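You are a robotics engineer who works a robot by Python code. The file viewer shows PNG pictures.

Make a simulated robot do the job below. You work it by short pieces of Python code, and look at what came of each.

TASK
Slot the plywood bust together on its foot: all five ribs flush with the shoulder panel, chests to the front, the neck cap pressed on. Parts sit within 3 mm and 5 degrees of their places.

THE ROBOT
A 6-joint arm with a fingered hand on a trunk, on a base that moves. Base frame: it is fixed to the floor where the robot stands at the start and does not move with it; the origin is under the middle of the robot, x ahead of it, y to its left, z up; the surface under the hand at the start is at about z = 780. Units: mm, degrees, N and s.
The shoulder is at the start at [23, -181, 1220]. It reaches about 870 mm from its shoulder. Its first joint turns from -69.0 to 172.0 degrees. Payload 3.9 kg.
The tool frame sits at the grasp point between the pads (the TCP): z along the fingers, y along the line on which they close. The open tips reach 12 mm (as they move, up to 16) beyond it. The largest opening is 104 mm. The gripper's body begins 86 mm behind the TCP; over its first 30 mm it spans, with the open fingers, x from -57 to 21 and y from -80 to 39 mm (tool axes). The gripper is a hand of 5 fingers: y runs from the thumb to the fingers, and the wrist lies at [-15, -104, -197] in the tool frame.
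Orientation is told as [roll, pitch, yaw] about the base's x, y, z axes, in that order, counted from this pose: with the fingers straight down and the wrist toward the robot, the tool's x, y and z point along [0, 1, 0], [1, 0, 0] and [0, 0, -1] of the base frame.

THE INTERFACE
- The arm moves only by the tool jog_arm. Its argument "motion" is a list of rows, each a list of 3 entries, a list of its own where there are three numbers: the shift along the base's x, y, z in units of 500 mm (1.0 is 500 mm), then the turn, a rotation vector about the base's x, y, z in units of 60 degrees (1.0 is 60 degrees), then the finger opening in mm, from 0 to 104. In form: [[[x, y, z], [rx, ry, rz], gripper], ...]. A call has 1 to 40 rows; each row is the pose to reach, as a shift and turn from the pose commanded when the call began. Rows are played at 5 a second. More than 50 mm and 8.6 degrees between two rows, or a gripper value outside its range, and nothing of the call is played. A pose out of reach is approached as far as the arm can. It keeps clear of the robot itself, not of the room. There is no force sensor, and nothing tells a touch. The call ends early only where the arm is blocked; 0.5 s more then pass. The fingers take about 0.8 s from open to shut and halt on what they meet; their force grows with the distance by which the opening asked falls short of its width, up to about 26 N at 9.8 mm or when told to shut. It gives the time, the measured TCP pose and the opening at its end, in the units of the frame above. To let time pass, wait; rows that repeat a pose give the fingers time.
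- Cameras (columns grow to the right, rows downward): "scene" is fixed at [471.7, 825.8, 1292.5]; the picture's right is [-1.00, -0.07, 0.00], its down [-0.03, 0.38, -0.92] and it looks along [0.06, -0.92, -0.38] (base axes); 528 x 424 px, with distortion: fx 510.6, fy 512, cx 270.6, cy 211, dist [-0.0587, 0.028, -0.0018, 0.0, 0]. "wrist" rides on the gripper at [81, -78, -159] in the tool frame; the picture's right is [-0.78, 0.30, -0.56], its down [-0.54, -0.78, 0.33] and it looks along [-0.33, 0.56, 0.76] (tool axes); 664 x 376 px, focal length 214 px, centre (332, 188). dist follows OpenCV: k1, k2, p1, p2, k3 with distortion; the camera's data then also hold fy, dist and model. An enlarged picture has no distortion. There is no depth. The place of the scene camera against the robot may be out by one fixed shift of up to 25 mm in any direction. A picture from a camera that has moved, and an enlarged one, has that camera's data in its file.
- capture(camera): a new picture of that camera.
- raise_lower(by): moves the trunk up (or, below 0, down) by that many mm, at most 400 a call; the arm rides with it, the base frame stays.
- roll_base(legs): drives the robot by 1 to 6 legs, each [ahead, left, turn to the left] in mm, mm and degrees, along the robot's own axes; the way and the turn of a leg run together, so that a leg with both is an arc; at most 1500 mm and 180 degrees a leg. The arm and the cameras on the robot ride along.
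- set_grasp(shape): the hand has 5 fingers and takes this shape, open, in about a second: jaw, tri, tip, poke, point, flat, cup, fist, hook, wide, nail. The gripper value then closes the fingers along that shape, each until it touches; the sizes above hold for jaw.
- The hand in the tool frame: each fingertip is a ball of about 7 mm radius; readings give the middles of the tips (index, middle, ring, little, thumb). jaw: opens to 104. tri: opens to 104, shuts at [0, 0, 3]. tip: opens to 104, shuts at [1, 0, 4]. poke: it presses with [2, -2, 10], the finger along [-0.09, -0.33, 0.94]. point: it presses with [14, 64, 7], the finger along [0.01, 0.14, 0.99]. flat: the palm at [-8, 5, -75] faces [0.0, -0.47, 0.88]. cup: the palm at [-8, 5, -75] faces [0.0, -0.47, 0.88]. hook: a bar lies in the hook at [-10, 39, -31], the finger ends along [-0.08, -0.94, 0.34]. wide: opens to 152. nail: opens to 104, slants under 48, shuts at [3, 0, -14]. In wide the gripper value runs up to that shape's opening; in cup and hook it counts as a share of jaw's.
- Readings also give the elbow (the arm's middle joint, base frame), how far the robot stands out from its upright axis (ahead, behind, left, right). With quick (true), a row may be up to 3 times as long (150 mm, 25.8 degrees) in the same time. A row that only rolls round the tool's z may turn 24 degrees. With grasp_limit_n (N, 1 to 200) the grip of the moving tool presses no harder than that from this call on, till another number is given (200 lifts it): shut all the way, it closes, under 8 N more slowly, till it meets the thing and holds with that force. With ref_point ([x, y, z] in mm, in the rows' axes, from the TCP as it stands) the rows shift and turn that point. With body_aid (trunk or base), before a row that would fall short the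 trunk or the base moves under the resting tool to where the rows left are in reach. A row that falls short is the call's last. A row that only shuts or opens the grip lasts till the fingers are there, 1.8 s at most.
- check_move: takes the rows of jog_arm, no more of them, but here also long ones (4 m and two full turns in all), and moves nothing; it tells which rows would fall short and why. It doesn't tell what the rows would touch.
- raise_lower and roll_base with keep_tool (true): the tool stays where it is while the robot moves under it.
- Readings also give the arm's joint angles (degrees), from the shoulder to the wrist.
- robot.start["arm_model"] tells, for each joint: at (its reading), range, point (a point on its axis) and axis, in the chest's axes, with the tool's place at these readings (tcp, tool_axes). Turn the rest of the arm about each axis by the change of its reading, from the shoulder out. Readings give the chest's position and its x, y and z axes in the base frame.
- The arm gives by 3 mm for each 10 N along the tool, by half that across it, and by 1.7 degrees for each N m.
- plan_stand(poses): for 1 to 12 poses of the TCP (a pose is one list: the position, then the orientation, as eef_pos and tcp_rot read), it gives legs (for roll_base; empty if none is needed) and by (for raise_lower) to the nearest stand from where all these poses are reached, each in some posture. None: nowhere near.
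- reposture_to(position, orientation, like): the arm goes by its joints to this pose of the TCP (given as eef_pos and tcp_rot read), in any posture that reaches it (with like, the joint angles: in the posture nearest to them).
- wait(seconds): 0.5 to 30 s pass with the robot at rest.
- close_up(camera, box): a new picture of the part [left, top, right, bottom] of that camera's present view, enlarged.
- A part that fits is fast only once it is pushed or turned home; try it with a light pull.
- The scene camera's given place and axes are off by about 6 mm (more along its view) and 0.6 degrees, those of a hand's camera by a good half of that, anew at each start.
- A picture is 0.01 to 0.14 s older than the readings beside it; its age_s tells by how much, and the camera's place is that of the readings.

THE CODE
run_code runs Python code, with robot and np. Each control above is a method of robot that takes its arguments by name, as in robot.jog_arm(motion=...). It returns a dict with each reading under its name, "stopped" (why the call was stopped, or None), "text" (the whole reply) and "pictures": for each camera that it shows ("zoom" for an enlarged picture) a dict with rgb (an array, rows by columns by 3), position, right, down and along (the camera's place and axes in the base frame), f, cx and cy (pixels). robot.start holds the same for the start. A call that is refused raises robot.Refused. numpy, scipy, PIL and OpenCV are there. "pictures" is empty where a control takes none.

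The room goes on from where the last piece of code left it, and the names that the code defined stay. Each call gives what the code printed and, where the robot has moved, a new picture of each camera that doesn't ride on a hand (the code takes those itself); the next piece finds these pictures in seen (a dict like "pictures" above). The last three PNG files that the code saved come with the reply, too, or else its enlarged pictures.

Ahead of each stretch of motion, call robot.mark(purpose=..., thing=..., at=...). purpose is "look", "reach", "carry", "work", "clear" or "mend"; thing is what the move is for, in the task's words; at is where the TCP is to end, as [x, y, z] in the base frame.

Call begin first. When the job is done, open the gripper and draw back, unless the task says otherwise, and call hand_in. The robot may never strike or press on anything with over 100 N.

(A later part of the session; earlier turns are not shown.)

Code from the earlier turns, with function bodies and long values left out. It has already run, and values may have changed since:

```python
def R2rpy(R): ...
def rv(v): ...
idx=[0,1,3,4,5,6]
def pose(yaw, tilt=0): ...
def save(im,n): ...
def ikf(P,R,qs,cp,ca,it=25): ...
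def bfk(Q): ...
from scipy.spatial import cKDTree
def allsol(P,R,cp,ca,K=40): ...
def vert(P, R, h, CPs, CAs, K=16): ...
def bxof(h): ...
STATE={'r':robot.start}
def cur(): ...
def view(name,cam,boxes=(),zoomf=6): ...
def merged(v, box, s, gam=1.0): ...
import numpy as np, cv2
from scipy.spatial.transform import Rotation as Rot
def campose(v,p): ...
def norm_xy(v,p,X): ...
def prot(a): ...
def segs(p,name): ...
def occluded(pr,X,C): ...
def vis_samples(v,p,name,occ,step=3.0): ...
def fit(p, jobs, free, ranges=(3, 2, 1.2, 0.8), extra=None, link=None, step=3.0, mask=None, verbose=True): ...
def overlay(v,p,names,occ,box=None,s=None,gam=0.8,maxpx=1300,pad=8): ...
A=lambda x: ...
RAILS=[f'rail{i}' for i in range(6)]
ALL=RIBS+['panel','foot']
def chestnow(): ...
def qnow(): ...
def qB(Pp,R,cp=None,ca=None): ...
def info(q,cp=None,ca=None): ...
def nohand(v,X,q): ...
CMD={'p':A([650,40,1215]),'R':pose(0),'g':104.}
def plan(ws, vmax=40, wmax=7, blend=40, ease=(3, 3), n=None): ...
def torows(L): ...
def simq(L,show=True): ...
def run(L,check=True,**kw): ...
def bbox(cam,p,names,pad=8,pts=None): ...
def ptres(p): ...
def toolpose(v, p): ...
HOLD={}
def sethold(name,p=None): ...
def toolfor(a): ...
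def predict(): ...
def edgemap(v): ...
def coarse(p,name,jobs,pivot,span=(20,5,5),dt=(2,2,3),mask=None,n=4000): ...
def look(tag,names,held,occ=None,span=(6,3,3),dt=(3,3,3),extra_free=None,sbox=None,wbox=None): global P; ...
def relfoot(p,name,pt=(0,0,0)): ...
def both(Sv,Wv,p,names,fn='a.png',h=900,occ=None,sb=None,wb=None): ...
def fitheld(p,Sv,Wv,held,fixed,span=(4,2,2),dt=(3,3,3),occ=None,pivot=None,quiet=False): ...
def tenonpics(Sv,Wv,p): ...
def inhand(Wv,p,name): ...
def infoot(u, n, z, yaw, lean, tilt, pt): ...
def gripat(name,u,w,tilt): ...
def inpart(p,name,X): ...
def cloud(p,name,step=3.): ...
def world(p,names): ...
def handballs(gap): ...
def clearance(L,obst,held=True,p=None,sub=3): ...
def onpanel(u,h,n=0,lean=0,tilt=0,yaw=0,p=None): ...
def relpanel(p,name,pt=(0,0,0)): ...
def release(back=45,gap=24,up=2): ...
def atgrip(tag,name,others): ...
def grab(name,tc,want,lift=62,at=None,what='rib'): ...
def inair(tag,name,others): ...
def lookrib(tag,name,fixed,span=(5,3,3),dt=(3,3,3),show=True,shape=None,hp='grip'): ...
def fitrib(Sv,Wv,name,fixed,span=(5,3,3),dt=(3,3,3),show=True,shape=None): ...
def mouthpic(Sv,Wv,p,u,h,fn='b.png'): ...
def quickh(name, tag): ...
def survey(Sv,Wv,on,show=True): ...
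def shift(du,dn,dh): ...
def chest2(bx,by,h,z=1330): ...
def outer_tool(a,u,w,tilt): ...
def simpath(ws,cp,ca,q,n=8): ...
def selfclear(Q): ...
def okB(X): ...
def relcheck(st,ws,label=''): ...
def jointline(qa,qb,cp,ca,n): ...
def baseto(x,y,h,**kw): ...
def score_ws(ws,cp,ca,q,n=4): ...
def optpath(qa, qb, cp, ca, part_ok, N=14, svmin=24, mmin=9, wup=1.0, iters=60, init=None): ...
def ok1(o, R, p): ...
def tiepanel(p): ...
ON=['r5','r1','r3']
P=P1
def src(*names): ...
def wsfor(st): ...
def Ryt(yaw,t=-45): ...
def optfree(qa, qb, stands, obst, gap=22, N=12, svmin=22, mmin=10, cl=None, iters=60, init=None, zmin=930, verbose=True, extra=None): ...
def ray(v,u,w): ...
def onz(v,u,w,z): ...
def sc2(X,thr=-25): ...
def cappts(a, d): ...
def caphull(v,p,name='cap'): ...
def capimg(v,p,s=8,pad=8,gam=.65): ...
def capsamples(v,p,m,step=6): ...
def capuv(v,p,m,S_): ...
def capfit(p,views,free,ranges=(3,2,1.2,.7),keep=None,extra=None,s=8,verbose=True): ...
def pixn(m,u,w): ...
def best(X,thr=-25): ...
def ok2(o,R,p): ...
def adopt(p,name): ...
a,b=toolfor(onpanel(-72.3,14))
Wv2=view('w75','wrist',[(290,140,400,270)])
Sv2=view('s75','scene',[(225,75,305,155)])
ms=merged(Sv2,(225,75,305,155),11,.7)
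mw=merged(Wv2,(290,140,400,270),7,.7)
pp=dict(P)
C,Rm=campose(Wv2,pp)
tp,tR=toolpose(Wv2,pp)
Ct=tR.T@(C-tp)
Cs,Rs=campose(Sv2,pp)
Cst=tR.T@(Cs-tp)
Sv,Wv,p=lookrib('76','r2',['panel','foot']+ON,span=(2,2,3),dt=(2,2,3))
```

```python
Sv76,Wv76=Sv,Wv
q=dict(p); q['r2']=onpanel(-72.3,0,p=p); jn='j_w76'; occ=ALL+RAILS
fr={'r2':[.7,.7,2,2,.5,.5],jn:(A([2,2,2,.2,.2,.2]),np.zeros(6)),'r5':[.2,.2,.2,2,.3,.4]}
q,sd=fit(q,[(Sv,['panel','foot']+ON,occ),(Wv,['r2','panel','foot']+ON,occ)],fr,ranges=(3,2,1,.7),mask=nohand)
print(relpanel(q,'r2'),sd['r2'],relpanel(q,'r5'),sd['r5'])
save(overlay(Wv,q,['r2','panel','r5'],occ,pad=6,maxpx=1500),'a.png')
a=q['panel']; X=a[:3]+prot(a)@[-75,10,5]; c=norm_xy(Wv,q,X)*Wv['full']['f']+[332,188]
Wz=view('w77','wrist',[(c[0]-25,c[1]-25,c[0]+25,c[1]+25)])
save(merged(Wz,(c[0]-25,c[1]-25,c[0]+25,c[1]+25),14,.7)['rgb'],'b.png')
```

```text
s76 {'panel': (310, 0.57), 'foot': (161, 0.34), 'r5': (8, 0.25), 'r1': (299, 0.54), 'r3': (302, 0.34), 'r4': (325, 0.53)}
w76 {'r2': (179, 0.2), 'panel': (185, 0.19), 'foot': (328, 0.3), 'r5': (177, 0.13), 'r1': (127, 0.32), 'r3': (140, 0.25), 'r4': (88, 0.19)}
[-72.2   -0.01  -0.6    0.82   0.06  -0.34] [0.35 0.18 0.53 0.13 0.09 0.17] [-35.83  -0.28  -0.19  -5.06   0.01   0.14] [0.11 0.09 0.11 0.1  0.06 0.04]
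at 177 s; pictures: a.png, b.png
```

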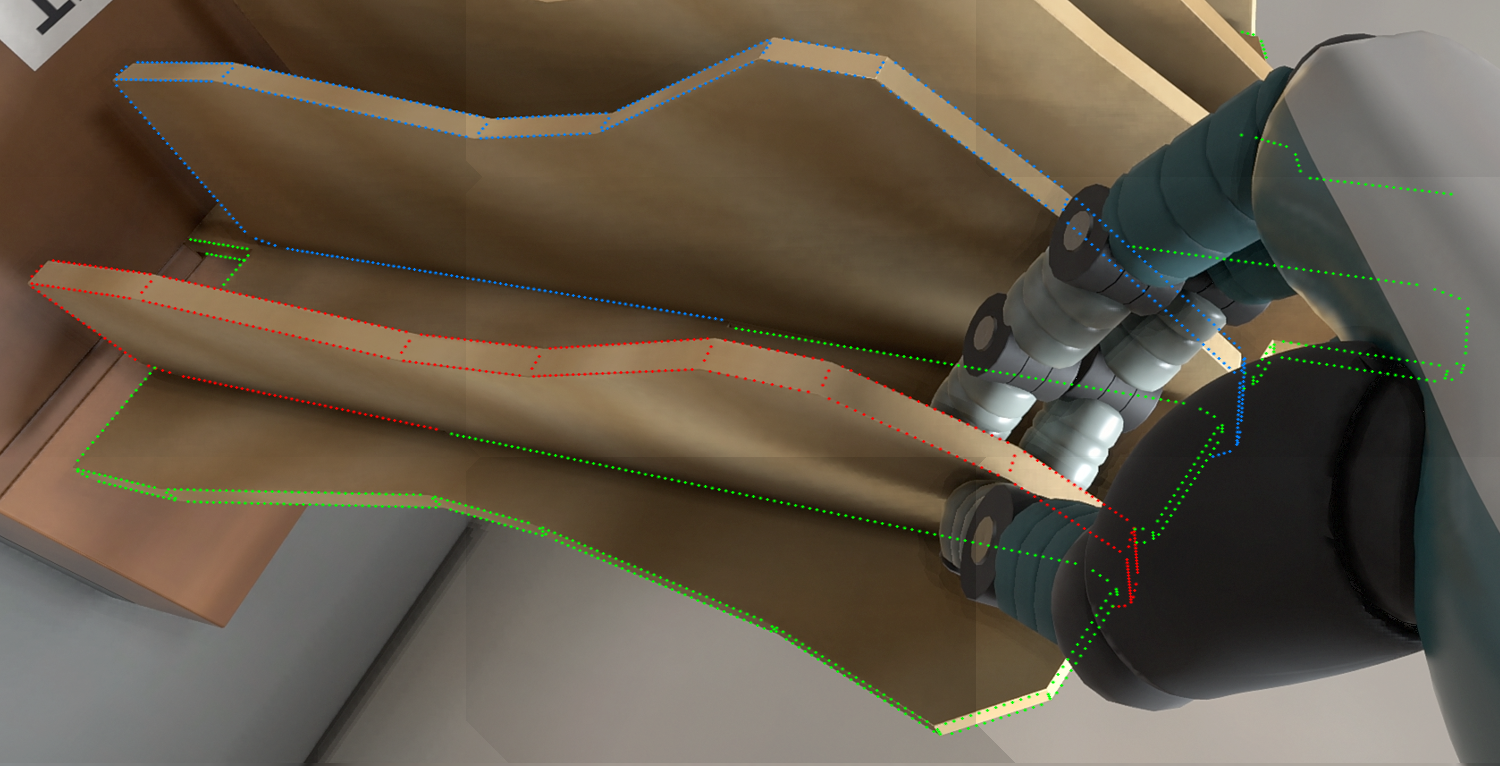

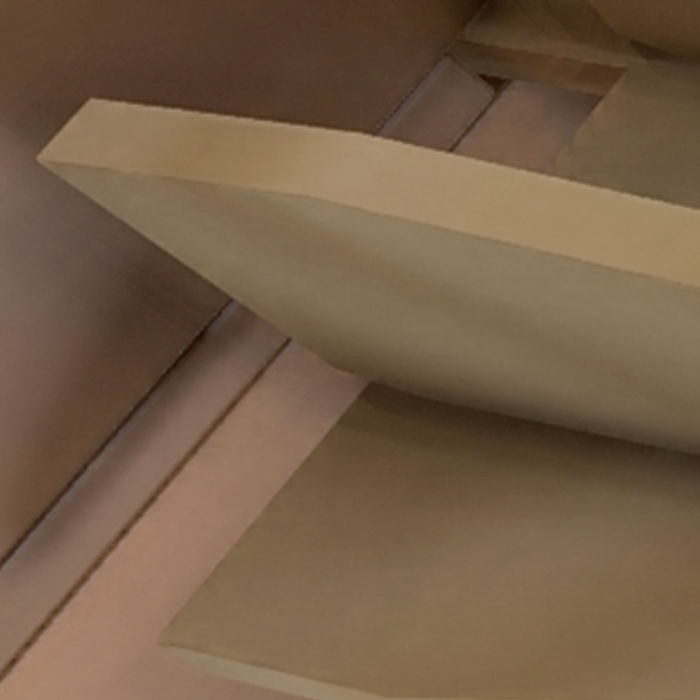

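```python
for n in ['r2','r5','j_w76']: P[n]=q[n]
for n in ['panel','r1','r3','r4']: P[n]=p[n]
ON=['r5','r1','r3','r4','r2']
pp=dict(P); tp,tR=toolpose(Wv76,pp); DW=tp-CMD['p']; print('tool by picture - cmd',DW,np.degrees(Rot.from_matrix(tR@CMD['R'].T).as_rotvec()))
Rp=prot(P['panel']); print('tcp in panel',Rp.T@(tp-P['panel'][:3]))
def dense(p,n): 
    X,o,R=cloud(p,n,1.5); X=X@R.T+o; return cKDTree(X[X[:,2]>960])
Tr={n:dense(P,n) for n in ('r2','r3','panel')}
def r5at(yaw): return dict(P,r5=onpanel(-35.85,-.2,n=-.3,yaw=yaw))
T5={y:dense(r5at(y),'r5') for y in (-7,0)}
cp,ca=chestnow(); out=[]
Rg=CMD['R']
for ang in (0,10,20,30):
  for twist in (0,-15,15):
    for gap in (12,16,20):
      for (en,eh) in ((54,203.2),(62,194.4)):
        Rh_=Rg@rv([ang,0,0])@rv([0,0,twist]) if (Rg@rv([10,0,0]))[1,2]>Rg[1,2] else Rg@rv([-ang,0,0])@rv([0,0,twist])
        B=handballs(gap); tips=B[[0,12],:3]@Rh_.T
        nrm=Rp@A([0,.737,.675]); k=np.argmin(tips@nrm)   # the deeper tip
        ws=[]
        for yaw,off in ((-7,2.0),(0,0)):
            c=P['panel'][:3]+Rp@A([-35.85+en*np.tan(np.radians(-yaw))+3+7+off,en,eh])-nrm*2.5
            ws.append(c-tips[k])
        cl={n:min((t.query(B[:,:3]@Rh_.T+w)[0]-B[:,3]).min() for w in ws) for n,t in Tr.items()}
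        th=min((T5[y].query(B[24:,:3]@Rh_.T+w)[0]-B[24:,3]).min() for y,w in zip((-7,0),ws))
        qq,e=ikf(ws[0]-Rh_[:,2]*20,Rh_,qnow(),cp,ca)
        out.append((min(cl['r2'],cl['r3'],th),ang,twist,gap,en,k,round(cl['r2'],1),round(cl['r3'],1),round(th,1),round(e),info(qq)))
out.sort(key=lambda o:-o[0])
for o in out[:16]: print(o[1:])
print([o[1:9] for o in out if o[1]==0 and o[2]==0])
```

```text
tool by picture - cmd [1.34 3.42 1.08] [ 0.4  -0.08 -0.09]
tcp in panel [-69.26  27.38 206.68]
(20, 0, 16, 54, np.int64(1), np.float64(6.9), np.float64(4.1), np.float64(4.1), 0, '[  26.   58.   59.  119.  -85. -132.] m30 sv43 elb[ 170. -254. 1186.]')
(20, 0, 20, 62, np.int64(1), np.float64(5.9), np.float64(3.3), np.float64(7.7), 0, '[  24.   58.   60.  121.  -84. -134.] m31 sv43 elb[ 163. -258. 1184.]')
(20, 0, 20, 54, np.int64(1), np.float64(3.3), np.float64(4.2), np.float64(7.7), 0, '[  27.   58.   59.  119.  -86. -133.] m29 sv42 elb[ 171. -253. 1186.]')
(20, 0, 16, 62, np.int64(1), np.float64(9.0), np.float64(3.2), np.float64(4.1), 0, '[  23.   59.   61.  122.  -84. -133.] m31 sv44 elb[ 161. -259. 1184.]')
(30, 15, 20, 54, np.int64(1), np.float64(4.2), np.float64(4.6), np.float64(2.7), 0, '[  44.   52.   30.  117. -100. -133.] m15 sv14 elb[ 220. -219. 1202.]')
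(30, 15, 20, 62, np.int64(1), np.float64(10.5), np.float64(3.9), np.float64(2.7), 0, '[  39.   52.   34.  121.  -98. -133.] m17 sv19 elb[ 209. -225. 1192.]')
(20, 15, 20, 54, np.int64(1), np.float64(8.0), np.float64(2.4), np.float64(5.2), 0, '[  19.   60.   62.  131.  -76. -125.] m33 sv45 elb[ 149. -267. 1186.]')
(30, 0, 20, 62, np.int64(1), np.float64(2.1), np.float64(5.5), np.float64(4.9), 5, '[  51.   50.   25.  104. -107. -147.] m8 sv5 elb[ 239. -207. 1218.]')
(10, 0, 20, 54, np.int64(1), np.float64(7.0), np.float64(2.0), np.float64(9.6), 0, '[  12.   66.   77.  122.  -66. -125.] m42 sv48 elb[ 130. -287. 1203.]')
(10, 0, 16, 54, np.int64(1), np.float64(10.5), np.float64(1.9), np.float64(5.7), 0, '[  12.   66.   77.  122.  -66. -125.] m42 sv48 elb[ 129. -287. 1204.]')
(10, 0, 12, 54, np.int64(1), np.float64(13.8), np.float64(1.8), np.float64(1.9), 0, '[  12.   66.   78.  122.  -65. -125.] m42 sv48 elb[ 128. -288. 1204.]')
(20, -15, 20, 54, np.int64(0), np.float64(2.1), np.float64(1.7), np.float64(3.2), 0, '[  37.   54.   57.  105.  -95. -139.] m20 sv41 elb[ 199. -234. 1192.]')
(30, 0, 16, 54, np.int64(1), np.float64(2.1), np.float64(6.3), np.float64(1.7), 9, '[  52.   49.   25.  104. -108. -146.] m7 sv5 elb[ 243. -204. 1222.]')
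(30, 0, 16, 62, np.int64(1), np.float64(5.1), np.float64(5.4), np.float64(1.7), 1, '[  54.   49.   21.  101. -108. -149.] m7 sv0 elb[ 245. -203. 1227.]')
(20, 15, 16, 54, np.int64(1), np.float64(11.3), np.float64(2.3), np.float64(1.6), 0, '[  19.   61.   62.  131.  -75. -125.] m33 sv46 elb[ 148. -268. 1186.]')
(20, 15, 20, 62, np.int64(1), np.float64(13.4), np.float64(1.5), np.float64(5.2), 0, '[  16.   61.   63.  133.  -75. -126.] m31 sv46 elb[ 142. -271. 1185.]')
[(0, 0, 20, 54, np.int64(1), np.float64(10.9), np.float64(-1.0), np.float64(10.4)), (0, 0, 16, 54, np.int64(1), np.float64(13.5), np.float64(-1.1), np.float64(6.4)), (0, 0, 12, 54, np.int64(1), np.float64(16.5), np.float64(-1.2), np.float64(2.5)), (0, 0, 20, 62, np.int64(1), np.float64(12.8), np.float64(-1.9), np.float64(10.4)), (0, 0, 16, 62, np.int64(1), np.float64(15.2), np.float64(-2.0), np.float64(6.4)), (0, 0, 12, 62, np.int64(1), np.float64(18.0), np.float64(-2.1), np.float64(2.5))]
at 177 s; pictures: none, as the robot has not moved
```

```python
sg=1 if (Rg@rv([10,0,0]))[1,2]>Rg[1,2] else -1
Rh=Rg@rv([20*sg,0,0]); nrm=Rp@A([0,.737,.675]); uu=Rp[:,0]
def hookpose(yaw,off,depth=2.5,en=56,eh=201,gap=18,u0=-35.85):
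    B=handballs(gap); tips=B[[0,12],:3]@Rh.T; k=np.argmin(tips@nrm)
    return P['panel'][:3]+Rp@A([u0+en*np.tan(np.radians(-yaw))+10+off,en,eh])-nrm*depth-tips[k]-DW
hov=hookpose(-7,2.5)+nrm*19
p0=CMD['p'].copy(); z=Rg[:,2]; zi=z-uu*(z@uu); zi/=np.linalg.norm(zi)
La=[(p0-uu*.6-zi*2,Rg,8),(p0-uu*.6-zi*8,Rg,8),(p0-uu*.6-zi*19,Rg,8)]
sv_=dict(CMD); CMD.update(p=La[-1][0],g=8)
Lb=plan([(p0-zi*36,Rg,12),(hov,Rh,18)],vmax=18,wmax=5.5,blend=10,ease=(0,2))
CMD.update(sv_); L=La+Lb
simq(L); Tr['r5']=T5[-7]
for l in L:
    B=handballs(l[2]); Bw=B[:,:3]@l[1].T+l[0]+DW
    print((Rp.T@(l[0]+DW-P['panel'][:3])).round(1),R2rpy(l[1]).round(0),round(l[2]),{n:round(float((t.query(Bw)[0]-B[:,3]).min()),1) for n,t in Tr.items()})
print(robot.check_move(motion=torows(L))['text'][:100])
```

```text
rows 9 err 0.0 margin 31 sv 44 dq 6 end [  24.   58.   61.  121.  -84. -132.]
[-69.9  28.9 208. ] [-48.  -2.  97.] 8 {'r2': -2.5, 'r3': 26.0, 'panel': 10.1, 'r5': 0.1}
[-69.9  33.3 212.1] [-48.  -2.  97.] 8 {'r2': -2.2, 'r3': 28.9, 'panel': 14.5, 'r5': 3.0}
[-69.9  41.3 219.6] [-48.  -2.  97.] 8 {'r2': 5.7, 'r3': 34.2, 'panel': 22.6, 'r5': 9.8}
[-68.5  53.4 229.8] [-48.  -2.  97.] 12 {'r2': 20.6, 'r3': 39.3, 'panel': 34.8, 'r5': 20.0}
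[-59.2  58.8 223.9] [-49.  -5. 101.] 14 {'r2': 19.5, 'r3': 33.2, 'panel': 41.0, 'r5': 13.6}
[-50.   63.5 217.3] [-49.  -9. 105.] 15 {'r2': 19.0, 'r3': 27.6, 'panel': 46.6, 'r5': 9.4}
[-40.8  68.1 210.7] [-50. -12. 108.] 17 {'r2': 21.3, 'r3': 21.0, 'panel': 52.2, 'r5': 9.7}
[-34.6  71.2 206.3] [-50. -14. 111.] 18 {'r2': 24.2, 'r3': 15.3, 'panel': 55.3, 'r5': 11.0}
[-31.5  72.7 204. ] [-51. -15. 112.] 18 {'r2': 25.9, 'r3': 12.6, 'panel': 56.4, 'r5': 8.2}
every row is in reach
fingertips at the last pose, as now bent (base frame): [[539.0, -165.0, 1036.0
at 177 s; pictures: scene
```

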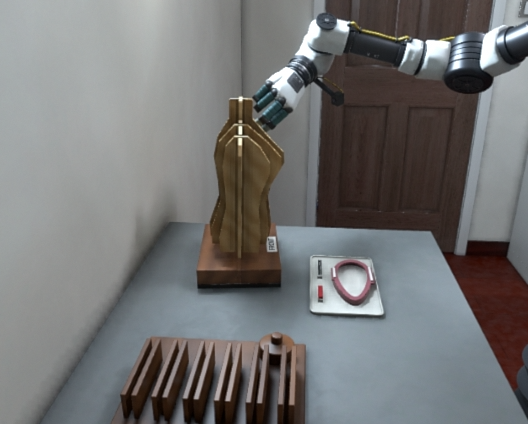

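```python
L=[(a,b,7 if i<3 else g) for i,(a,b,g) in enumerate(L)]
robot.mark(purpose='clear',thing='last outer rib',at=[float(x) for x in L[-1][0]])
run(L,check=False); HOLD['name']=None
Sv=view('s78','scene',[bbox('scene',P,['panel','r3'],8)]); Wv=view('w78','wrist',[bbox('wrist',P,['panel','foot']+ON,8)]); Wv['hp']='grip'
def survey2(Sv,Wv,show=True,scan=('r5','r2'),j0=None):
    occ=ALL+RAILS; p=dict(P); jn='j_'+Wv['name']; p[jn]=np.zeros(6) if j0 is None else A(j0); JB=(A([2,2,2,.2,.2,.2]),np.zeros(6))
    p,_=fit(p,[(Wv,['panel','foot'],occ)],{jn:JB},ranges=(5,4,3,2,1),mask=nohand,verbose=False)
    D,f,cx,cy=edgemap(Wv)
    for n in scan:
        r=relpanel(p,n); I,T_=vis_samples(Wv,p,n,occ,3.)[:2]; best=None
        for y in np.arange(-9,9.1,.5):
            q=dict(p); q[n]=onpanel(r[0],r[2],n=r[1],yaw=y,p=p); S=segs(q,n); X=S[I,0]+(S[I,1]-S[I,0])*T_[:,None]; uv=norm_xy(Wv,q,X)*f+[cx,cy]
            c=np.minimum(D[np.clip(uv[:,1].astype(int),0,D.shape[0]-1),np.clip(uv[:,0].astype(int),0,D.shape[1]-1)],4).mean()
            if best is None or c<best[0]: best=(c,y,q[n])
        print('scan',n,round(best[0],2),best[1]); p[n]=best[2]
    fr={'panel':[.1,.1,.2,.2,.5,.2],jn:JB}
    for n in ON: fr[n]=[.4,.4,1,3,.3,.4]
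    p,sd=fit(p,[(Sv,['panel','foot']+ON,occ),(Wv,['panel','foot']+ON,occ)],fr,ranges=(3,2,1,.7),mask=nohand)
    print('panel',relfoot(p,'panel'),'jit',p[jn])
    for n in ON: print(n,relpanel(p,n),'sd yaw',round(sd[n][3],2))
    if show: both(Sv,Wv,p,['panel']+ON,h=800)
    return p
p=survey2(Sv,Wv,j0=P['j_w76'])
```

```text
t 178.9 stopped None pos [545.9, -170.6, 1044.4] rot [-50.5, -15.1, 112.1] gap 16.9 q [23.9, 58.7, 0.0, 62.8, 121.1, -82.9, -131.2] base [-66.1, 166.8, 15.1] chest [-88.3, 149.9, 1329.9]
meas-cmd [2.31 1.62 0.84] [ 0.07  0.22 -0.07] tips [[9.3, 15.7, 3.2], [-9.1, 14.5, 4.0], [0.8, -17.4, 3.5]]
scan r5 1.28 -5.5
scan r2 0.76 0.5
s78 {'panel': (265, 0.62), 'foot': (174, 0.3), 'r5': (6, 0.08), 'r1': (315, 0.43), 'r3': (302, 0.31), 'r4': (323, 0.52)}
w78 {'panel': (243, 0.25), 'foot': (281, 0.36), 'r5': (179, 0.28), 'r1': (117, 0.25), 'r3': (152, 0.32), 'r4': (85, 0.21), 'r2': (199, 0.39)}
panel [ 0.48  0.96 20.56 -0.06 -1.15 -0.04] jit [ 0.22  2.45 -0.91  0.33 -0.1   0.05]
r5 [-35.84  -0.15  -0.06  -5.39   0.03   0.1 ] sd yaw 0.11
r1 [37.08 -0.65 -0.18  0.64  0.17  0.41] sd yaw 0.24
r3 [ 0.5  -0.3  -0.16 -2.08 -0.02  0.11] sd yaw 0.19
r4 [72.63 -0.53  0.08 -1.17  0.11  0.59] sd yaw 0.35
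r2 [-72.3   -0.25  -0.11   0.97   0.01   0.47] sd yaw 0.09
at 179 s; pictures: scene, a.png
```

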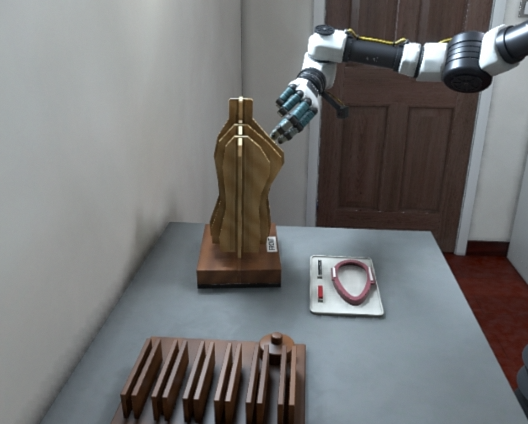

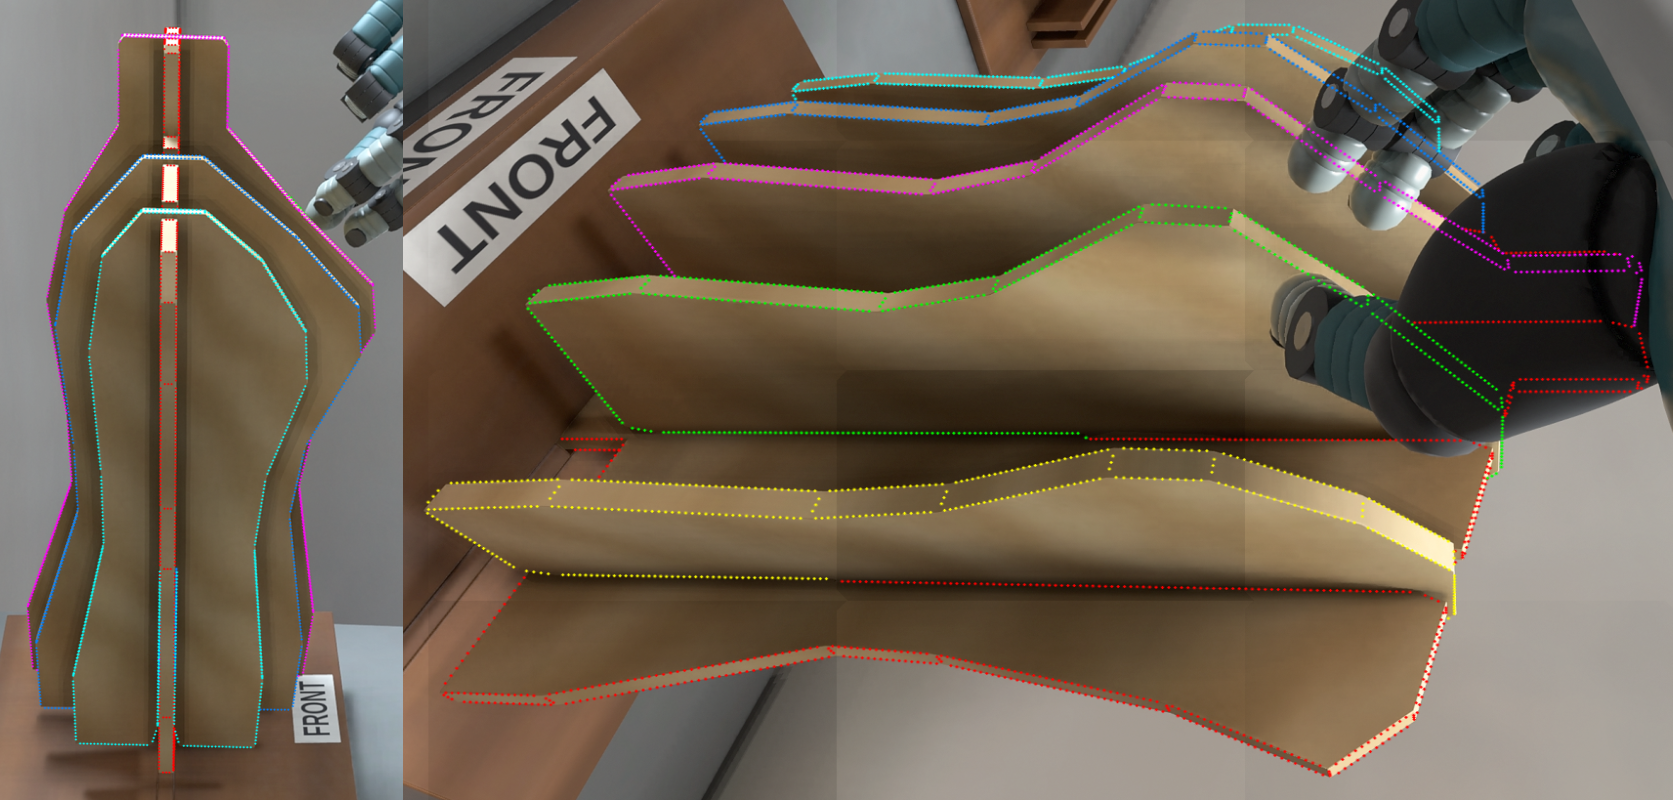

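```python
for n in ON+['panel','j_w78']: P[n]=p[n]
Rp=prot(P['panel']); uu=Rp[:,0]; nrm=Rp@A([0,.737,.675])
tp,tR=toolpose(Wv,P); DW=tp-CMD['p']; print(DW)
tips=[tp+tR@A(STATE['r']['fingertips'][i]) for i in (0,1,4)]
print([(Rp.T@(t-P['panel'][:3])).round(1) for t in tips])
Sv2=view('s79','scene',[(255,110,305,160)]); ms=merged(Sv2,(255,110,305,160),14,.7); mw=merged(Wv,(295,175,375,275),7,.7); ims=[]
for v,m in ((Sv2,ms),(Wv,mw)):
    im=m['rgb'].copy(); C,_=campose(v,P)
    for X in tips:
        u=norm_xy(v,P,X)*m['f']+[m['cx'],m['cy']]; cv2.circle(im,(int(u[0]),int(u[1])),int(7*m['f']/((X-C)@campose(v,P)[1][:,2])),(255,0,0),1)
    ims.append(im[:698])
save(np.hstack(ims),'a.png')
```

```text
[2.44 4.27 0.98]
[array([-14.9,  79.5, 199.5]), array([-16.3,  66.2, 212.2]), array([-45.9,  65.3, 196.7])]
at 179 s; pictures: a.png
```

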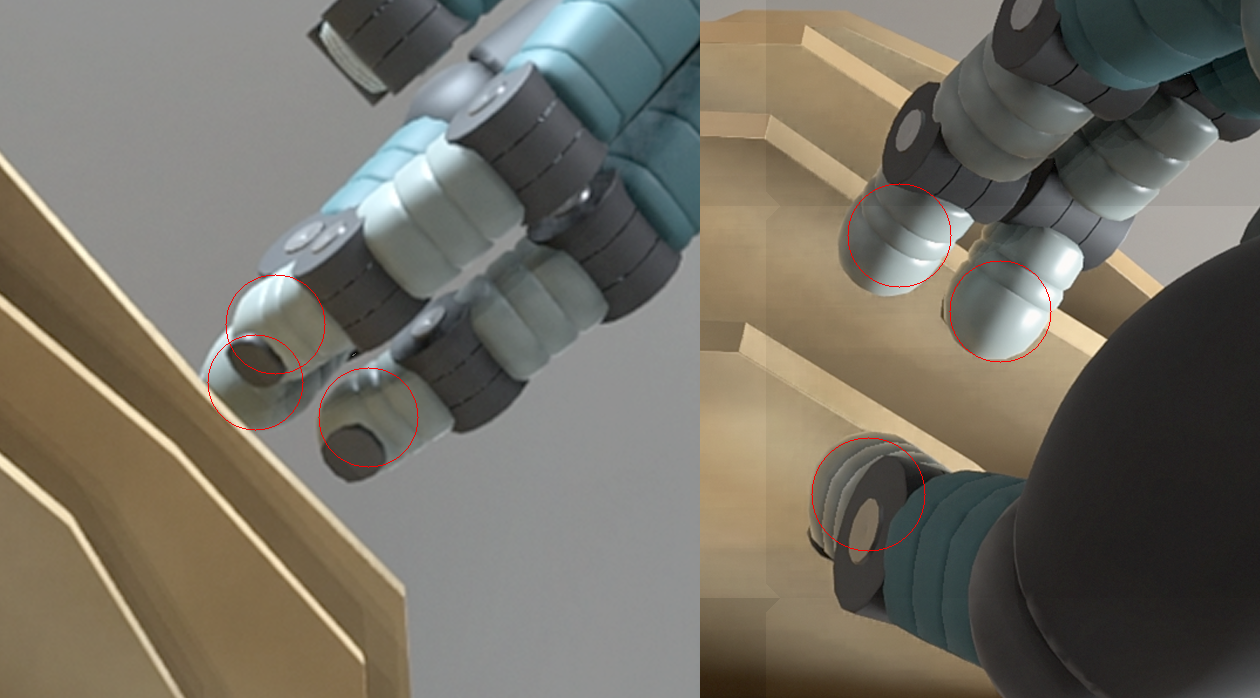

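```python
Tr={n:dense(P,n) for n in ('r2','r3','r5','panel')}
p0=CMD['p'].copy(); Rh=CMD['R'].copy()
def rep(L,DW):
    for l in L:
        B=handballs(l[2]-1); Bw=B[:,:3]@l[1].T+l[0]+DW
        print((Rp.T@(l[0]+DW-P['panel'][:3])).round(1),R2rpy(l[1]).round(0),round(l[2]),{n:(round(float((t.query(Bw)[0]-B[:,3]).min()),1),int((t.query(Bw)[0]-B[:,3]).argmin())) for n,t in Tr.items()})
L=[(p0-nrm*8-uu*1,Rh,18),(p0-nrm*15.5-uu*2,Rh,18),(p0-nrm*17-uu*4.5,Rh,18),(p0-nrm*17-uu*7,Rh,18),(p0-nrm*17-uu*8.7,Rh,18)]
rep(L,DW-uu*.7); o=simq(L)
```

```text
[-32.7  65.6 198.7] [-51. -15. 112.] 18 {'r2': (17.4, 26), 'r3': (9.7, 13), 'r5': (4.6, 0), 'panel': (49.5, 24)}
[-33.7  60.1 193.7] [-51. -15. 112.] 18 {'r2': (11.0, 26), 'r3': (6.8, 14), 'r5': (0.5, 0), 'panel': (43.9, 24)}
[-36.2  59.  192.7] [-51. -15. 112.] 18 {'r2': (8.2, 26), 'r3': (8.4, 14), 'r5': (-1.9, 0), 'panel': (42.8, 24)}
[-38.7  59.  192.7] [-51. -15. 112.] 18 {'r2': (6.7, 26), 'r3': (10.5, 15), 'r5': (-4.3, 0), 'panel': (42.8, 24)}
[-40.4  59.  192.7] [-51. -15. 112.] 18 {'r2': (5.9, 26), 'r3': (11.9, 15), 'r5': (-5.8, 0), 'panel': (42.8, 24)}
rows 5 err 0.0 margin 26 sv 37 dq 5 end [  32.   54.   52.  114.  -89. -135.]
at 179 s; pictures: none, as the robot has not moved
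```

```python
robot.mark(purpose='mend',thing='inner rib',at=[float(x) for x in L[-1][0]])
run(L,check=False)
Sv=view('s80','scene',[bbox('scene',P,['panel','r3'],8)]); Wv=view('w80','wrist',[bbox('wrist',P,['panel','foot']+ON,8)]); Wv['hp']='grip'
p=survey2(Sv,Wv,j0=P['j_w78'],scan=('r5',))
```

```text
t 180.4 stopped None pos [557.8, -178.1, 1034.2] rot [-50.5, -15.1, 112.1] gap 16.9 q [31.1, 54.8, 0.0, 53.8, 114.8, -88.0, -134.1] base [-66.1, 166.8, 15.1] chest [-88.2, 150.0, 1329.9]
meas-cmd [0.48 1.18 1.87] [ 0.07  0.22 -0.07] tips [[9.3, 15.7, 3.2], [-9.1, 14.5, 4.0], [0.8, -17.4, 3.5]]
scan r5 1.43 -1.0
s80 {'panel': (264, 0.61), 'foot': (175, 0.3), 'r5': (12, 0.93), 'r1': (304, 0.42), 'r3': (301, 0.3), 'r4': (324, 0.51)}
w80 {'panel': (221, 0.27), 'foot': (291, 0.3), 'r5': (187, 0.35), 'r1': (111, 0.25), 'r3': (124, 0.21), 'r4': (77, 0.2), 'r2': (153, 0.38)}
panel [ 0.48  0.92 20.51 -0.05 -1.16 -0.02] jit [ 0.41  2.71  0.26  0.34 -0.05  0.02]
r5 [-35.23  -0.49  -0.24  -0.49  -0.15   0.25] sd yaw 0.1
r1 [37.4  -0.67 -0.05  0.9   0.18  0.43] sd yaw 0.25
r3 [ 0.53 -0.28 -0.12 -2.12 -0.03  0.12] sd yaw 0.2
r4 [72.73 -0.52  0.2  -1.05  0.12  0.58] sd yaw 0.36
r2 [-72.27  -0.33  -0.07   0.92   0.03   0.48] sd yaw 0.11
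at 180 s; pictures: scene, a.png
```

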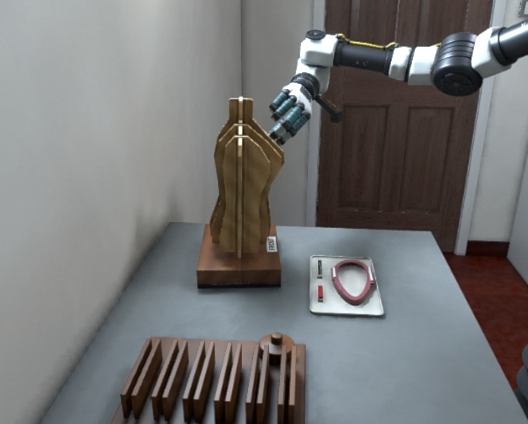

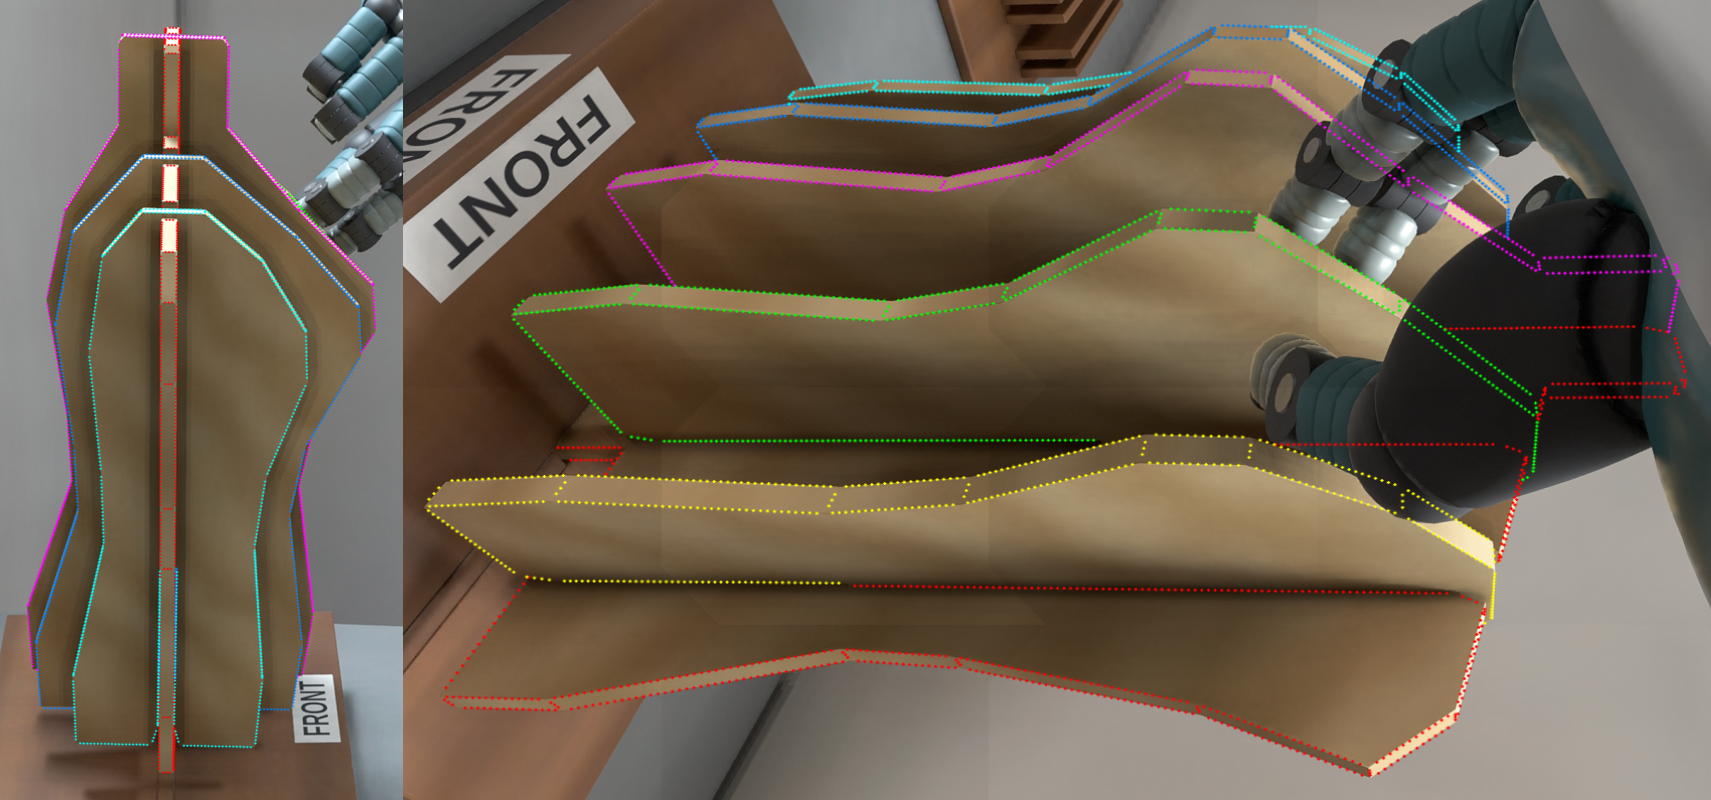

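```python
for n in ON+['panel','j_w80']: P[n]=p[n]
Trl={n:cKDTree((lambda X,o,R:X@R.T+o)(*cloud(P,n,1.5))) for n in RAILS[:3]}
kn=P['cap'][:3]+[0,0,34.5]; print(kn)
for y in (-45,-30,-15,0,15,30,45,60,75,90):
    B=handballs(24); Bw=B[:,:3]@pose(y).T+kn; cl=min((t.query(Bw)[0]-B[:,3]).min() for t in Trl.values())
    s=[q_ for q_ in allsol(kn,pose(y),*chestnow(),60) if np.linalg.det(bfk(q_[None])[2][0])<0 and q_[5]<0]
    print(y,round(cl,1),[(info(q_),selfclear(q_[None]).round()) for q_ in s])
```

```text
[520.57 182.9  824.29]
-45 4.9 [('[ 33. -18.  43. -54. -70.  85.] m5 sv66 elb[ 156.  139. 1081.]', array([-18.]))]
-30 9.3 [('[ 27. -18.  52. -50. -63.  67.] m5 sv77 elb[ 134.  130. 1063.]', array([-42.]))]
-15 15.0 [('[ 24. -16.  60. -42. -57.  47.] m7 sv78 elb[ 120.  120. 1052.]', array([-58.]))]
0 15.3 [('[ 22. -15.  66. -29. -54.  26.] m8 sv79 elb[ 115.  108. 1044.]', array([-62.]))]
15 8.2 [('[ 22. -12.  69. -14. -54.   5.] m11 sv85 elb[ 119.   94. 1040.]', array([-62.]))]
30 2.2 [('[ 23.  -9.  71.   0. -58. -14.] m14 sv94 elb[ 130.   78. 1040.]', array([-54.]))]
45 -2.0 [('[ 25.  -5.  70.  14. -63. -32.] m18 sv98 elb[ 148.   63. 1045.]', array([-32.]))]
60 -3.5 [('[ 29.  -3.  65.  24. -68. -48.] m20 sv89 elb[ 172.   52. 1056.]', array([-6.]))]
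75 -3.6 [('[ 35.  -0.  57.  32. -74. -64.] m23 sv70 elb[ 200.   47. 1076.]', array([22.]))]
90 -4.6 [('[ 43.   0.  43.  37. -78. -81.] m23 sv43 elb[ 235.   51. 1109.]', array([55.]))]
at 180 s; pictures: none, as the robot has not moved
```

```python
neck=P['panel'][:3]+prot(P['panel'])@[0,0,280]
sts=[(x,y,h,z) for z in (1330,) for x in (-45,-65,-85,-105) for y in range(130,381,25) for h in range(6,46,4) if x<=bxof(h)-12]
CC=[chest2(*s) for s in sts]; CPs=A([c[0] for c in CC]); CAs=A([c[1] for c in CC]); i=np.arange(len(sts))
pk={y:best(vert(kn,pose(y),70,CPs,CAs),thr=-15) for y in (-15,0,10,20)}
pl={y:best(vert(neck+[0,0,0],pose(y),65,CPs,CAs)) for y in (-15,0,15,30,45)}
a=np.max([pk[y][0] for y in pk],0); b=np.max([pl[y][0] for y in pl],0); sc=np.minimum(a,b)
b0=STATE['r']['robot x, y, heading']; dist=A([np.hypot(s[0]-b0[0],s[1]-b0[1])+abs(s[2]-b0[2])*5 for s in sts])
for k in np.argsort(dist-np.minimum(sc,18)*25)[:25]: print(sts[k],round(dist[k]),'pick',[int(pk[y][0][k]) for y in pk],'place',[int(pl[y][0][k]) for y in pl],pk[10][1][k][idx].round(0),pl[15][1][k][idx].round(0))
```

```text
(-105, 205, 18, 1330) 69 pick [-1, -1, -1, 21] place [22, 23, 23, 21, 8] [ 25.  -3.  64. -10. -53.  12.] [ 52.  39.  65.  36. -84. -13.]
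(-105, 180, 22, 1330) 76 pick [-1, -1, -1, 22] place [19, 21, 22, 20, 17] [ 24.  -2.  66. -12. -54.  16.] [ 45.  44.  73.  40. -85.  -6.]
(-85, 180, 26, 1330) 78 pick [-1, -1, -1, 25] place [17, 22, 22, 22, 18] [ 17.   1.  75. -10. -57.  19.] [ 28.  60.  85.  54. -79.   6.]
(-105, 230, 14, 1330) 80 pick [-1, -1, -1, 20] place [26, 26, 24, 13, -1] [ 27.  -5.  62.  -9. -52.   8.] [ 59.  34.  54.  32. -83. -20.]
(-105, 230, 18, 1330) 89 pick [-1, -1, -1, 24] place [24, 25, 24, 17, -1] [ 24.  -1.  67.  -7. -54.  10.] [ 53.  41.  61.  38. -83. -16.]
(-105, 205, 22, 1330) 89 pick [-1, -1, -1, 25] place [21, 23, 23, 21, 13] [ 22.   0.  69.  -8. -55.  15.] [ 45.  47.  70.  43. -83.  -9.]
(-65, 205, 26, 1330) 93 pick [-1, -1, 25, 28] place [18, 14, 13, 16, 18] [ 12.   3.  82.  -8. -59.  18.] [ 15.  73.  89.  66. -68.  11.]
(-105, 155, 26, 1330) 95 pick [-1, -1, -1, 24] place [17, 20, 22, 21, 17] [ 23.  -1.  67. -13. -55.  20.] [ 37.  51.  80.  45. -83.   2.]
(-105, 180, 26, 1330) 96 pick [-1, -1, 24, 26] place [18, 22, 24, 22, 17] [ 21.   2.  70.  -9. -56.  19.] [ 36.  54.  78.  48. -81.  -0.]
(-85, 155, 30, 1330) 97 pick [-1, -1, -1, 27] place [18, 14, 12, 14, 18] [ 16.   2.  76. -12. -58.  23.] [ 13.  73.  91.  63. -68.  17.]
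(-85, 205, 26, 1330) 97 pick [-1, -1, 26, 29] place [19, 21, 20, 20, 17] [ 16.   4.  78.  -7. -58.  18.] [ 27.  63.  82.  58. -76.   3.]
(-65, 230, 22, 1330) 98 pick [-1, -1, -1, 27] place [19, 23, 22, 22, 15] [ 14.   2.  81.  -6. -59.  14.] [ 30.  59.  82.  56. -79.  -0.]
(-85, 230, 22, 1330) 100 pick [-1, -1, 25, 27] place [20, 23, 24, 21, 16] [ 17.   3.  76.  -6. -57.  14.] [ 38.  53.  75.  50. -82.  -6.]
(-105, 255, 14, 1330) 102 pick [-1, -1, -1, 23] place [28, 26, 20, 0, -1] [ 26.  -2.  64.  -5. -53.   6.] [ 62.  36.  49.  33. -81. -24.]
(-65, 255, 18, 1330) 103 pick [-1, -1, -1, 26] place [19, 22, 22, 19, 14] [ 15.   1.  80.  -5. -58.   9.] [ 41.  50.  74.  49. -84. -10.]
(-85, 255, 18, 1330) 105 pick [-1, -1, -1, 26] place [22, 23, 23, 19, 3] [ 19.   1.  74.  -4. -57.   9.] [ 48.  46.  66.  44. -84. -15.]
(-45, 255, 18, 1330) 105 pick [-1, -1, -1, 25] place [18, 22, 23, 20, 13] [ 12.  -0.  84.  -6. -59.   9.] [ 34.  55.  81.  54. -82.  -4.]
(-105, 230, 22, 1330) 109 pick [-1, 24, 26, 28] place [22, 24, 24, 19, 5] [ 21.   3.  71.  -5. -56.  13.] [ 46.  49.  66.  45. -82. -12.]
(-105, 205, 26, 1330) 109 pick [-1, 25, 27, 29] place [20, 24, 22, 20, 15] [ 19.   5.  73.  -6. -56.  18.] [ 36.  56.  75.  51. -80.  -3.]
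(-105, 255, 18, 1330) 111 pick [-1, -1, 25, 27] place [25, 26, 22, 11, -1] [ 23.   2.  69.  -3. -55.   9.] [ 56.  43.  56.  39. -82. -20.]
(-105, 155, 30, 1330) 115 pick [-1, -1, 25, 28] place [18, 21, 19, 20, 19] [ 20.   3.  71. -11. -56.  23.] [ 25.  63.  84.  55. -76.   9.]
(-105, 180, 30, 1330) 116 pick [24, 26, 28, 31] place [20, 18, 17, 18, 17] [ 18.   6.  74.  -7. -57.  22.] [ 23.  67.  82.  60. -73.   7.]
(-65, 280, 14, 1330) 119 pick [-1, -1, -1, 25] place [22, 23, 22, 19, -1] [ 17.  -0.  78.  -3. -58.   5.] [ 50.  43.  65.  43. -85. -18.]
(-85, 280, 14, 1330) 120 pick [-1, -1, -1, 25] place [25, 26, 22, 10, -1] [ 21.   0.  72.  -2. -56.   5.] [ 57.  40.  55.  38. -83. -23.]
(-85, 230, 26, 1330) 120 pick [-1, 27, 29, 32] place [21, 18, 18, 18, 16] [ 14.   7.  80.  -4. -58.  17.] [ 26.  65.  79.  61. -74.   0.]
at 180 s; pictures: none, as the robot has not moved
```

```python
stK=(-90,205,25); cpK,caK=chest2(*stK); cp,ca=chestnow()
Rk=pose(10); p0=CMD['p'].copy(); Rh=CMD['R'].copy()
pr=p0+uu*2.5+nrm*24
qa,_=ikf(pr,Rh,qnow(),cp,ca); qb=qB(kn+[0,0,55],Rk,cpK,caK); print(info(qa),info(qb,cpK,caK),selfclear(qb[None]))
N=14;k=7
Q,TT=optfree(qa,qb,[(cp,ca)]*(k+1)+[(cpK,caK)]*(N-k),['r2','r5','r3','r1','r4','panel','foot']+RAILS[:3],gap=24,N=N,cl=[0,24,34,42]+[50]*9+[45,0],zmin=880)
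print(selfclear(Q).round())
```

```text
[  23.   60.   62.  123.  -84. -132.] m31 sv44 elb[ 160. -263. 1190.] [ 18.   3.  85.  -6. -67.  16.] m26 sv101 elb[ 122.   81. 1027.] [-8.34]
[  23.   60.   62.  123.  -84. -132.] [ 539. -179. 1048.] [-51. -15. 112.] sv 44 cl 16
[  12.   63.   78.  123.  -75. -121.] [ 505. -142. 1025.] [-41. -15. 110.] sv 50 cl 19
[   3.   63.   90.  118.  -63. -109.] [ 486. -102.  999.] [-35. -14. 104.] sv 54 cl 31
[ -2.  61.  99. 110. -53. -97.] [478. -70. 980.] [-33. -15.  97.] sv 58 cl 41
[ -5.  57. 105.  98. -46. -85.] [474. -47. 963.] [-31. -16.  89.] sv 55 cl 49
[ -7.  51. 108.  86. -42. -73.] [473. -32. 948.] [-28. -18.  81.] sv 52 cl 56
[ -7.  44. 109.  74. -42. -61.] [476. -22. 934.] [-25. -19.  73.] sv 54 cl 58
[ -6.  37. 109.  62. -43. -50.] [480. -13. 922.] [-20. -20.  64.] sv 60 cl 56
[ -4.  31. 107.  50. -45. -39.] [480. 133. 914.] [-16. -19.  65.] sv 68 cl 97
[ -1.  25. 105.  39. -49. -30.] [487. 141. 903.] [-12. -18.  55.] sv 76 cl 84
[  2.  19. 103.  28. -52. -20.] [494. 150. 895.] [ -8. -15.  46.] sv 84 cl 72
[  6.  14.  99.  18. -56. -11.] [501. 158. 888.] [ -5. -12.  37.] sv 90 cl 62
[ 10.  10.  95.   9. -59.  -2.] [508. 166. 883.] [-2. -8. 28.] sv 94 cl 54
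[ 14.   6.  90.   1. -63.   7.] [515. 175. 880.] [-1. -4. 19.] sv 98 cl 47
[ 18.   3.  85.  -6. -67.  16.] [521. 183. 879.] [-0.  0. 10.] sv 101 cl 43
[190. 194. 192. 185. 172. 156. 138. 118.  99.  82.  67.  51.  27.   7.  -8.]
at 180 s; pictures: none, as the robot has not moved
```

```python
La=[(p0+uu*2.2+nrm*2,Rh,18),(p0+uu*2.5+nrm*11,Rh,18)]
sv_=dict(CMD); CMD.update(p=La[-1][0])
Lb=plan([(a,b,g) for (a,b),g in zip(TT[:k+1],np.linspace(18,30,k+1))],vmax=38,wmax=7.5,blend=14,ease=(2,2))
CMD.update(sv_); L=La+Lb
Tr={n:cKDTree((lambda X,o,R:X@R.T+o)(*cloud(P,n,2.))) for n in ('r2','r3','r5','r1','r4')}
tp,tR=toolpose(Wv,P); DW=tp-CMD['p']; rep(L,DW)
o=simq(L); assert o[:,0].max()<1
robot.mark(purpose='reach',thing='neck cap',at=[float(x) for x in kn])
run(L)
baseto(*stK)
Pm,Rm=cur(); CMD['p']=Pm-[0.5,1.2,0.4]; CMD['R']=rv([-.1,0,.1])@Rm
Wv=view('w81','wrist',[bbox('wrist',P,[],6,pts=np.concatenate(cappts(P['cap'],P['capd'])))]); Wv['hp']='grip'
save(cv2.resize(Wv['full']['rgb'],None,fx=2,fy=2,interpolation=cv2.INTER_CUBIC),'b.png')
```

```text
[-37.5  62.1 196.2] [-51. -15. 112.] 18 {'r2': (11.0, 25), 'r3': (11.7, 14), 'r5': (2.6, 12), 'r1': (44.1, 15), 'r4': (83.2, 15)}
[-37.2  68.7 202.3] [-51. -15. 112.] 18 {'r2': (18.0, 25), 'r3': (16.0, 13), 'r5': (5.1, 24), 'r1': (47.9, 15), 'r4': (86.4, 15)}
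[-35.9  77.9 209. ] [-50. -15. 112.] 18 {'r2': (27.7, 24), 'r3': (20.6, 0), 'r5': (10.3, 24), 'r1': (52.3, 13), 'r4': (90.8, 15)}
[-19.1  91.7 200.9] [-46. -15. 111.] 19 {'r2': (43.9, 25), 'r3': (15.3, 12), 'r5': (11.1, 24), 'r1': (39.5, 12), 'r4': (79.4, 12)}
[  7.3 109.5 185.9] [-40. -15. 109.] 20 {'r2': (70.1, 27), 'r3': (14.4, 24), 'r5': (30.1, 25), 'r1': (25.2, 12), 'r4': (63.5, 12)}
[ 36.3 119.4 168.5] [-37. -14. 105.] 21 {'r2': (96.8, 29), 'r3': (25.3, 24), 'r5': (54.1, 27), 'r1': (30.5, 12), 'r4': (54.4, 12)}
[ 66.2 125.3 150.7] [-34. -14.  99.] 23 {'r2': (121.3, 74), 'r3': (48.0, 27), 'r5': (80.2, 29), 'r1': (41.1, 24), 'r4': (55.5, 12)}
[ 91.6 128.  133.7] [-32. -15.  92.] 24 {'r2': (134.0, 74), 'r3': (64.7, 51), 'r5': (97.6, 74), 'r1': (45.5, 51), 'r4': (57.2, 49)}
[108.6 128.4 119.2] [-30. -17.  85.] 26 {'r2': (144.8, 74), 'r3': (76.9, 51), 'r5': (105.0, 74), 'r1': (54.1, 51), 'r4': (58.3, 49)}
[119.8 126.8 106.7] [-27. -18.  78.] 27 {'r2': (152.8, 74), 'r3': (82.1, 73), 'r5': (111.2, 74), 'r1': (59.3, 51), 'r4': (58.6, 49)}
[128.  123.7  95.4] [-24. -19.  71.] 29 {'r2': (158.8, 74), 'r3': (84.5, 73), 'r5': (116.2, 74), 'r1': (63.3, 51), 'r4': (58.0, 49)}
[132.3 120.7  88.6] [-22. -20.  66.] 30 {'r2': (161.9, 74), 'r3': (85.7, 73), 'r5': (118.8, 74), 'r1': (65.8, 51), 'r4': (57.7, 49)}
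[134.5 119.3  85.2] [-20. -20.  64.] 30 {'r2': (163.6, 74), 'r3': (86.5, 73), 'r5': (120.3, 74), 'r1': (67.3, 57), 'r4': (57.7, 70)}
rows 13 err 0.0 margin 27 sv 39 dq 11 end [ -6.  37. 109.  62. -43. -50.]
rows 13 err 0.0 margin 27 sv 39 dq 11 end [ -6.  37. 109.  62. -43. -50.]
t 184.2 stopped None pos [481.5, -13.4, 922.4] rot [-20.6, -19.9, 63.7] gap 26.4 q [-5.6, 37.1, 0.0, 108.8, 60.9, -43.0, -49.5] base [-66.1, 166.8, 15.1] chest [-90.1, 152.2, 1330.5]
meas-cmd [ 1.24 -0.47  0.46] [ 0.04 -0.13 -0.07] tips [[9.1, 20.4, 4.3], [-9.0, 21.9, 4.5], [0.3, -23.3, 3.2]]
leg [-9.37 44.13] 9.9
t 185.8 stopped None pos [477.3, 121.9, 921.8] rot [-20.6, -19.9, 73.6] gap 26.5 q [-5.7, 37.1, 0.0, 109.0, 60.7, -43.0, -49.4] base [-88.0, 202.0, 24.9] chest [-111.8, 185.5, 1330.6]
meas-cmd [-3.68  4.02 -0.14] [ 0.06 -0.12  0.03]
at 186 s; pictures: scene, b.png
```

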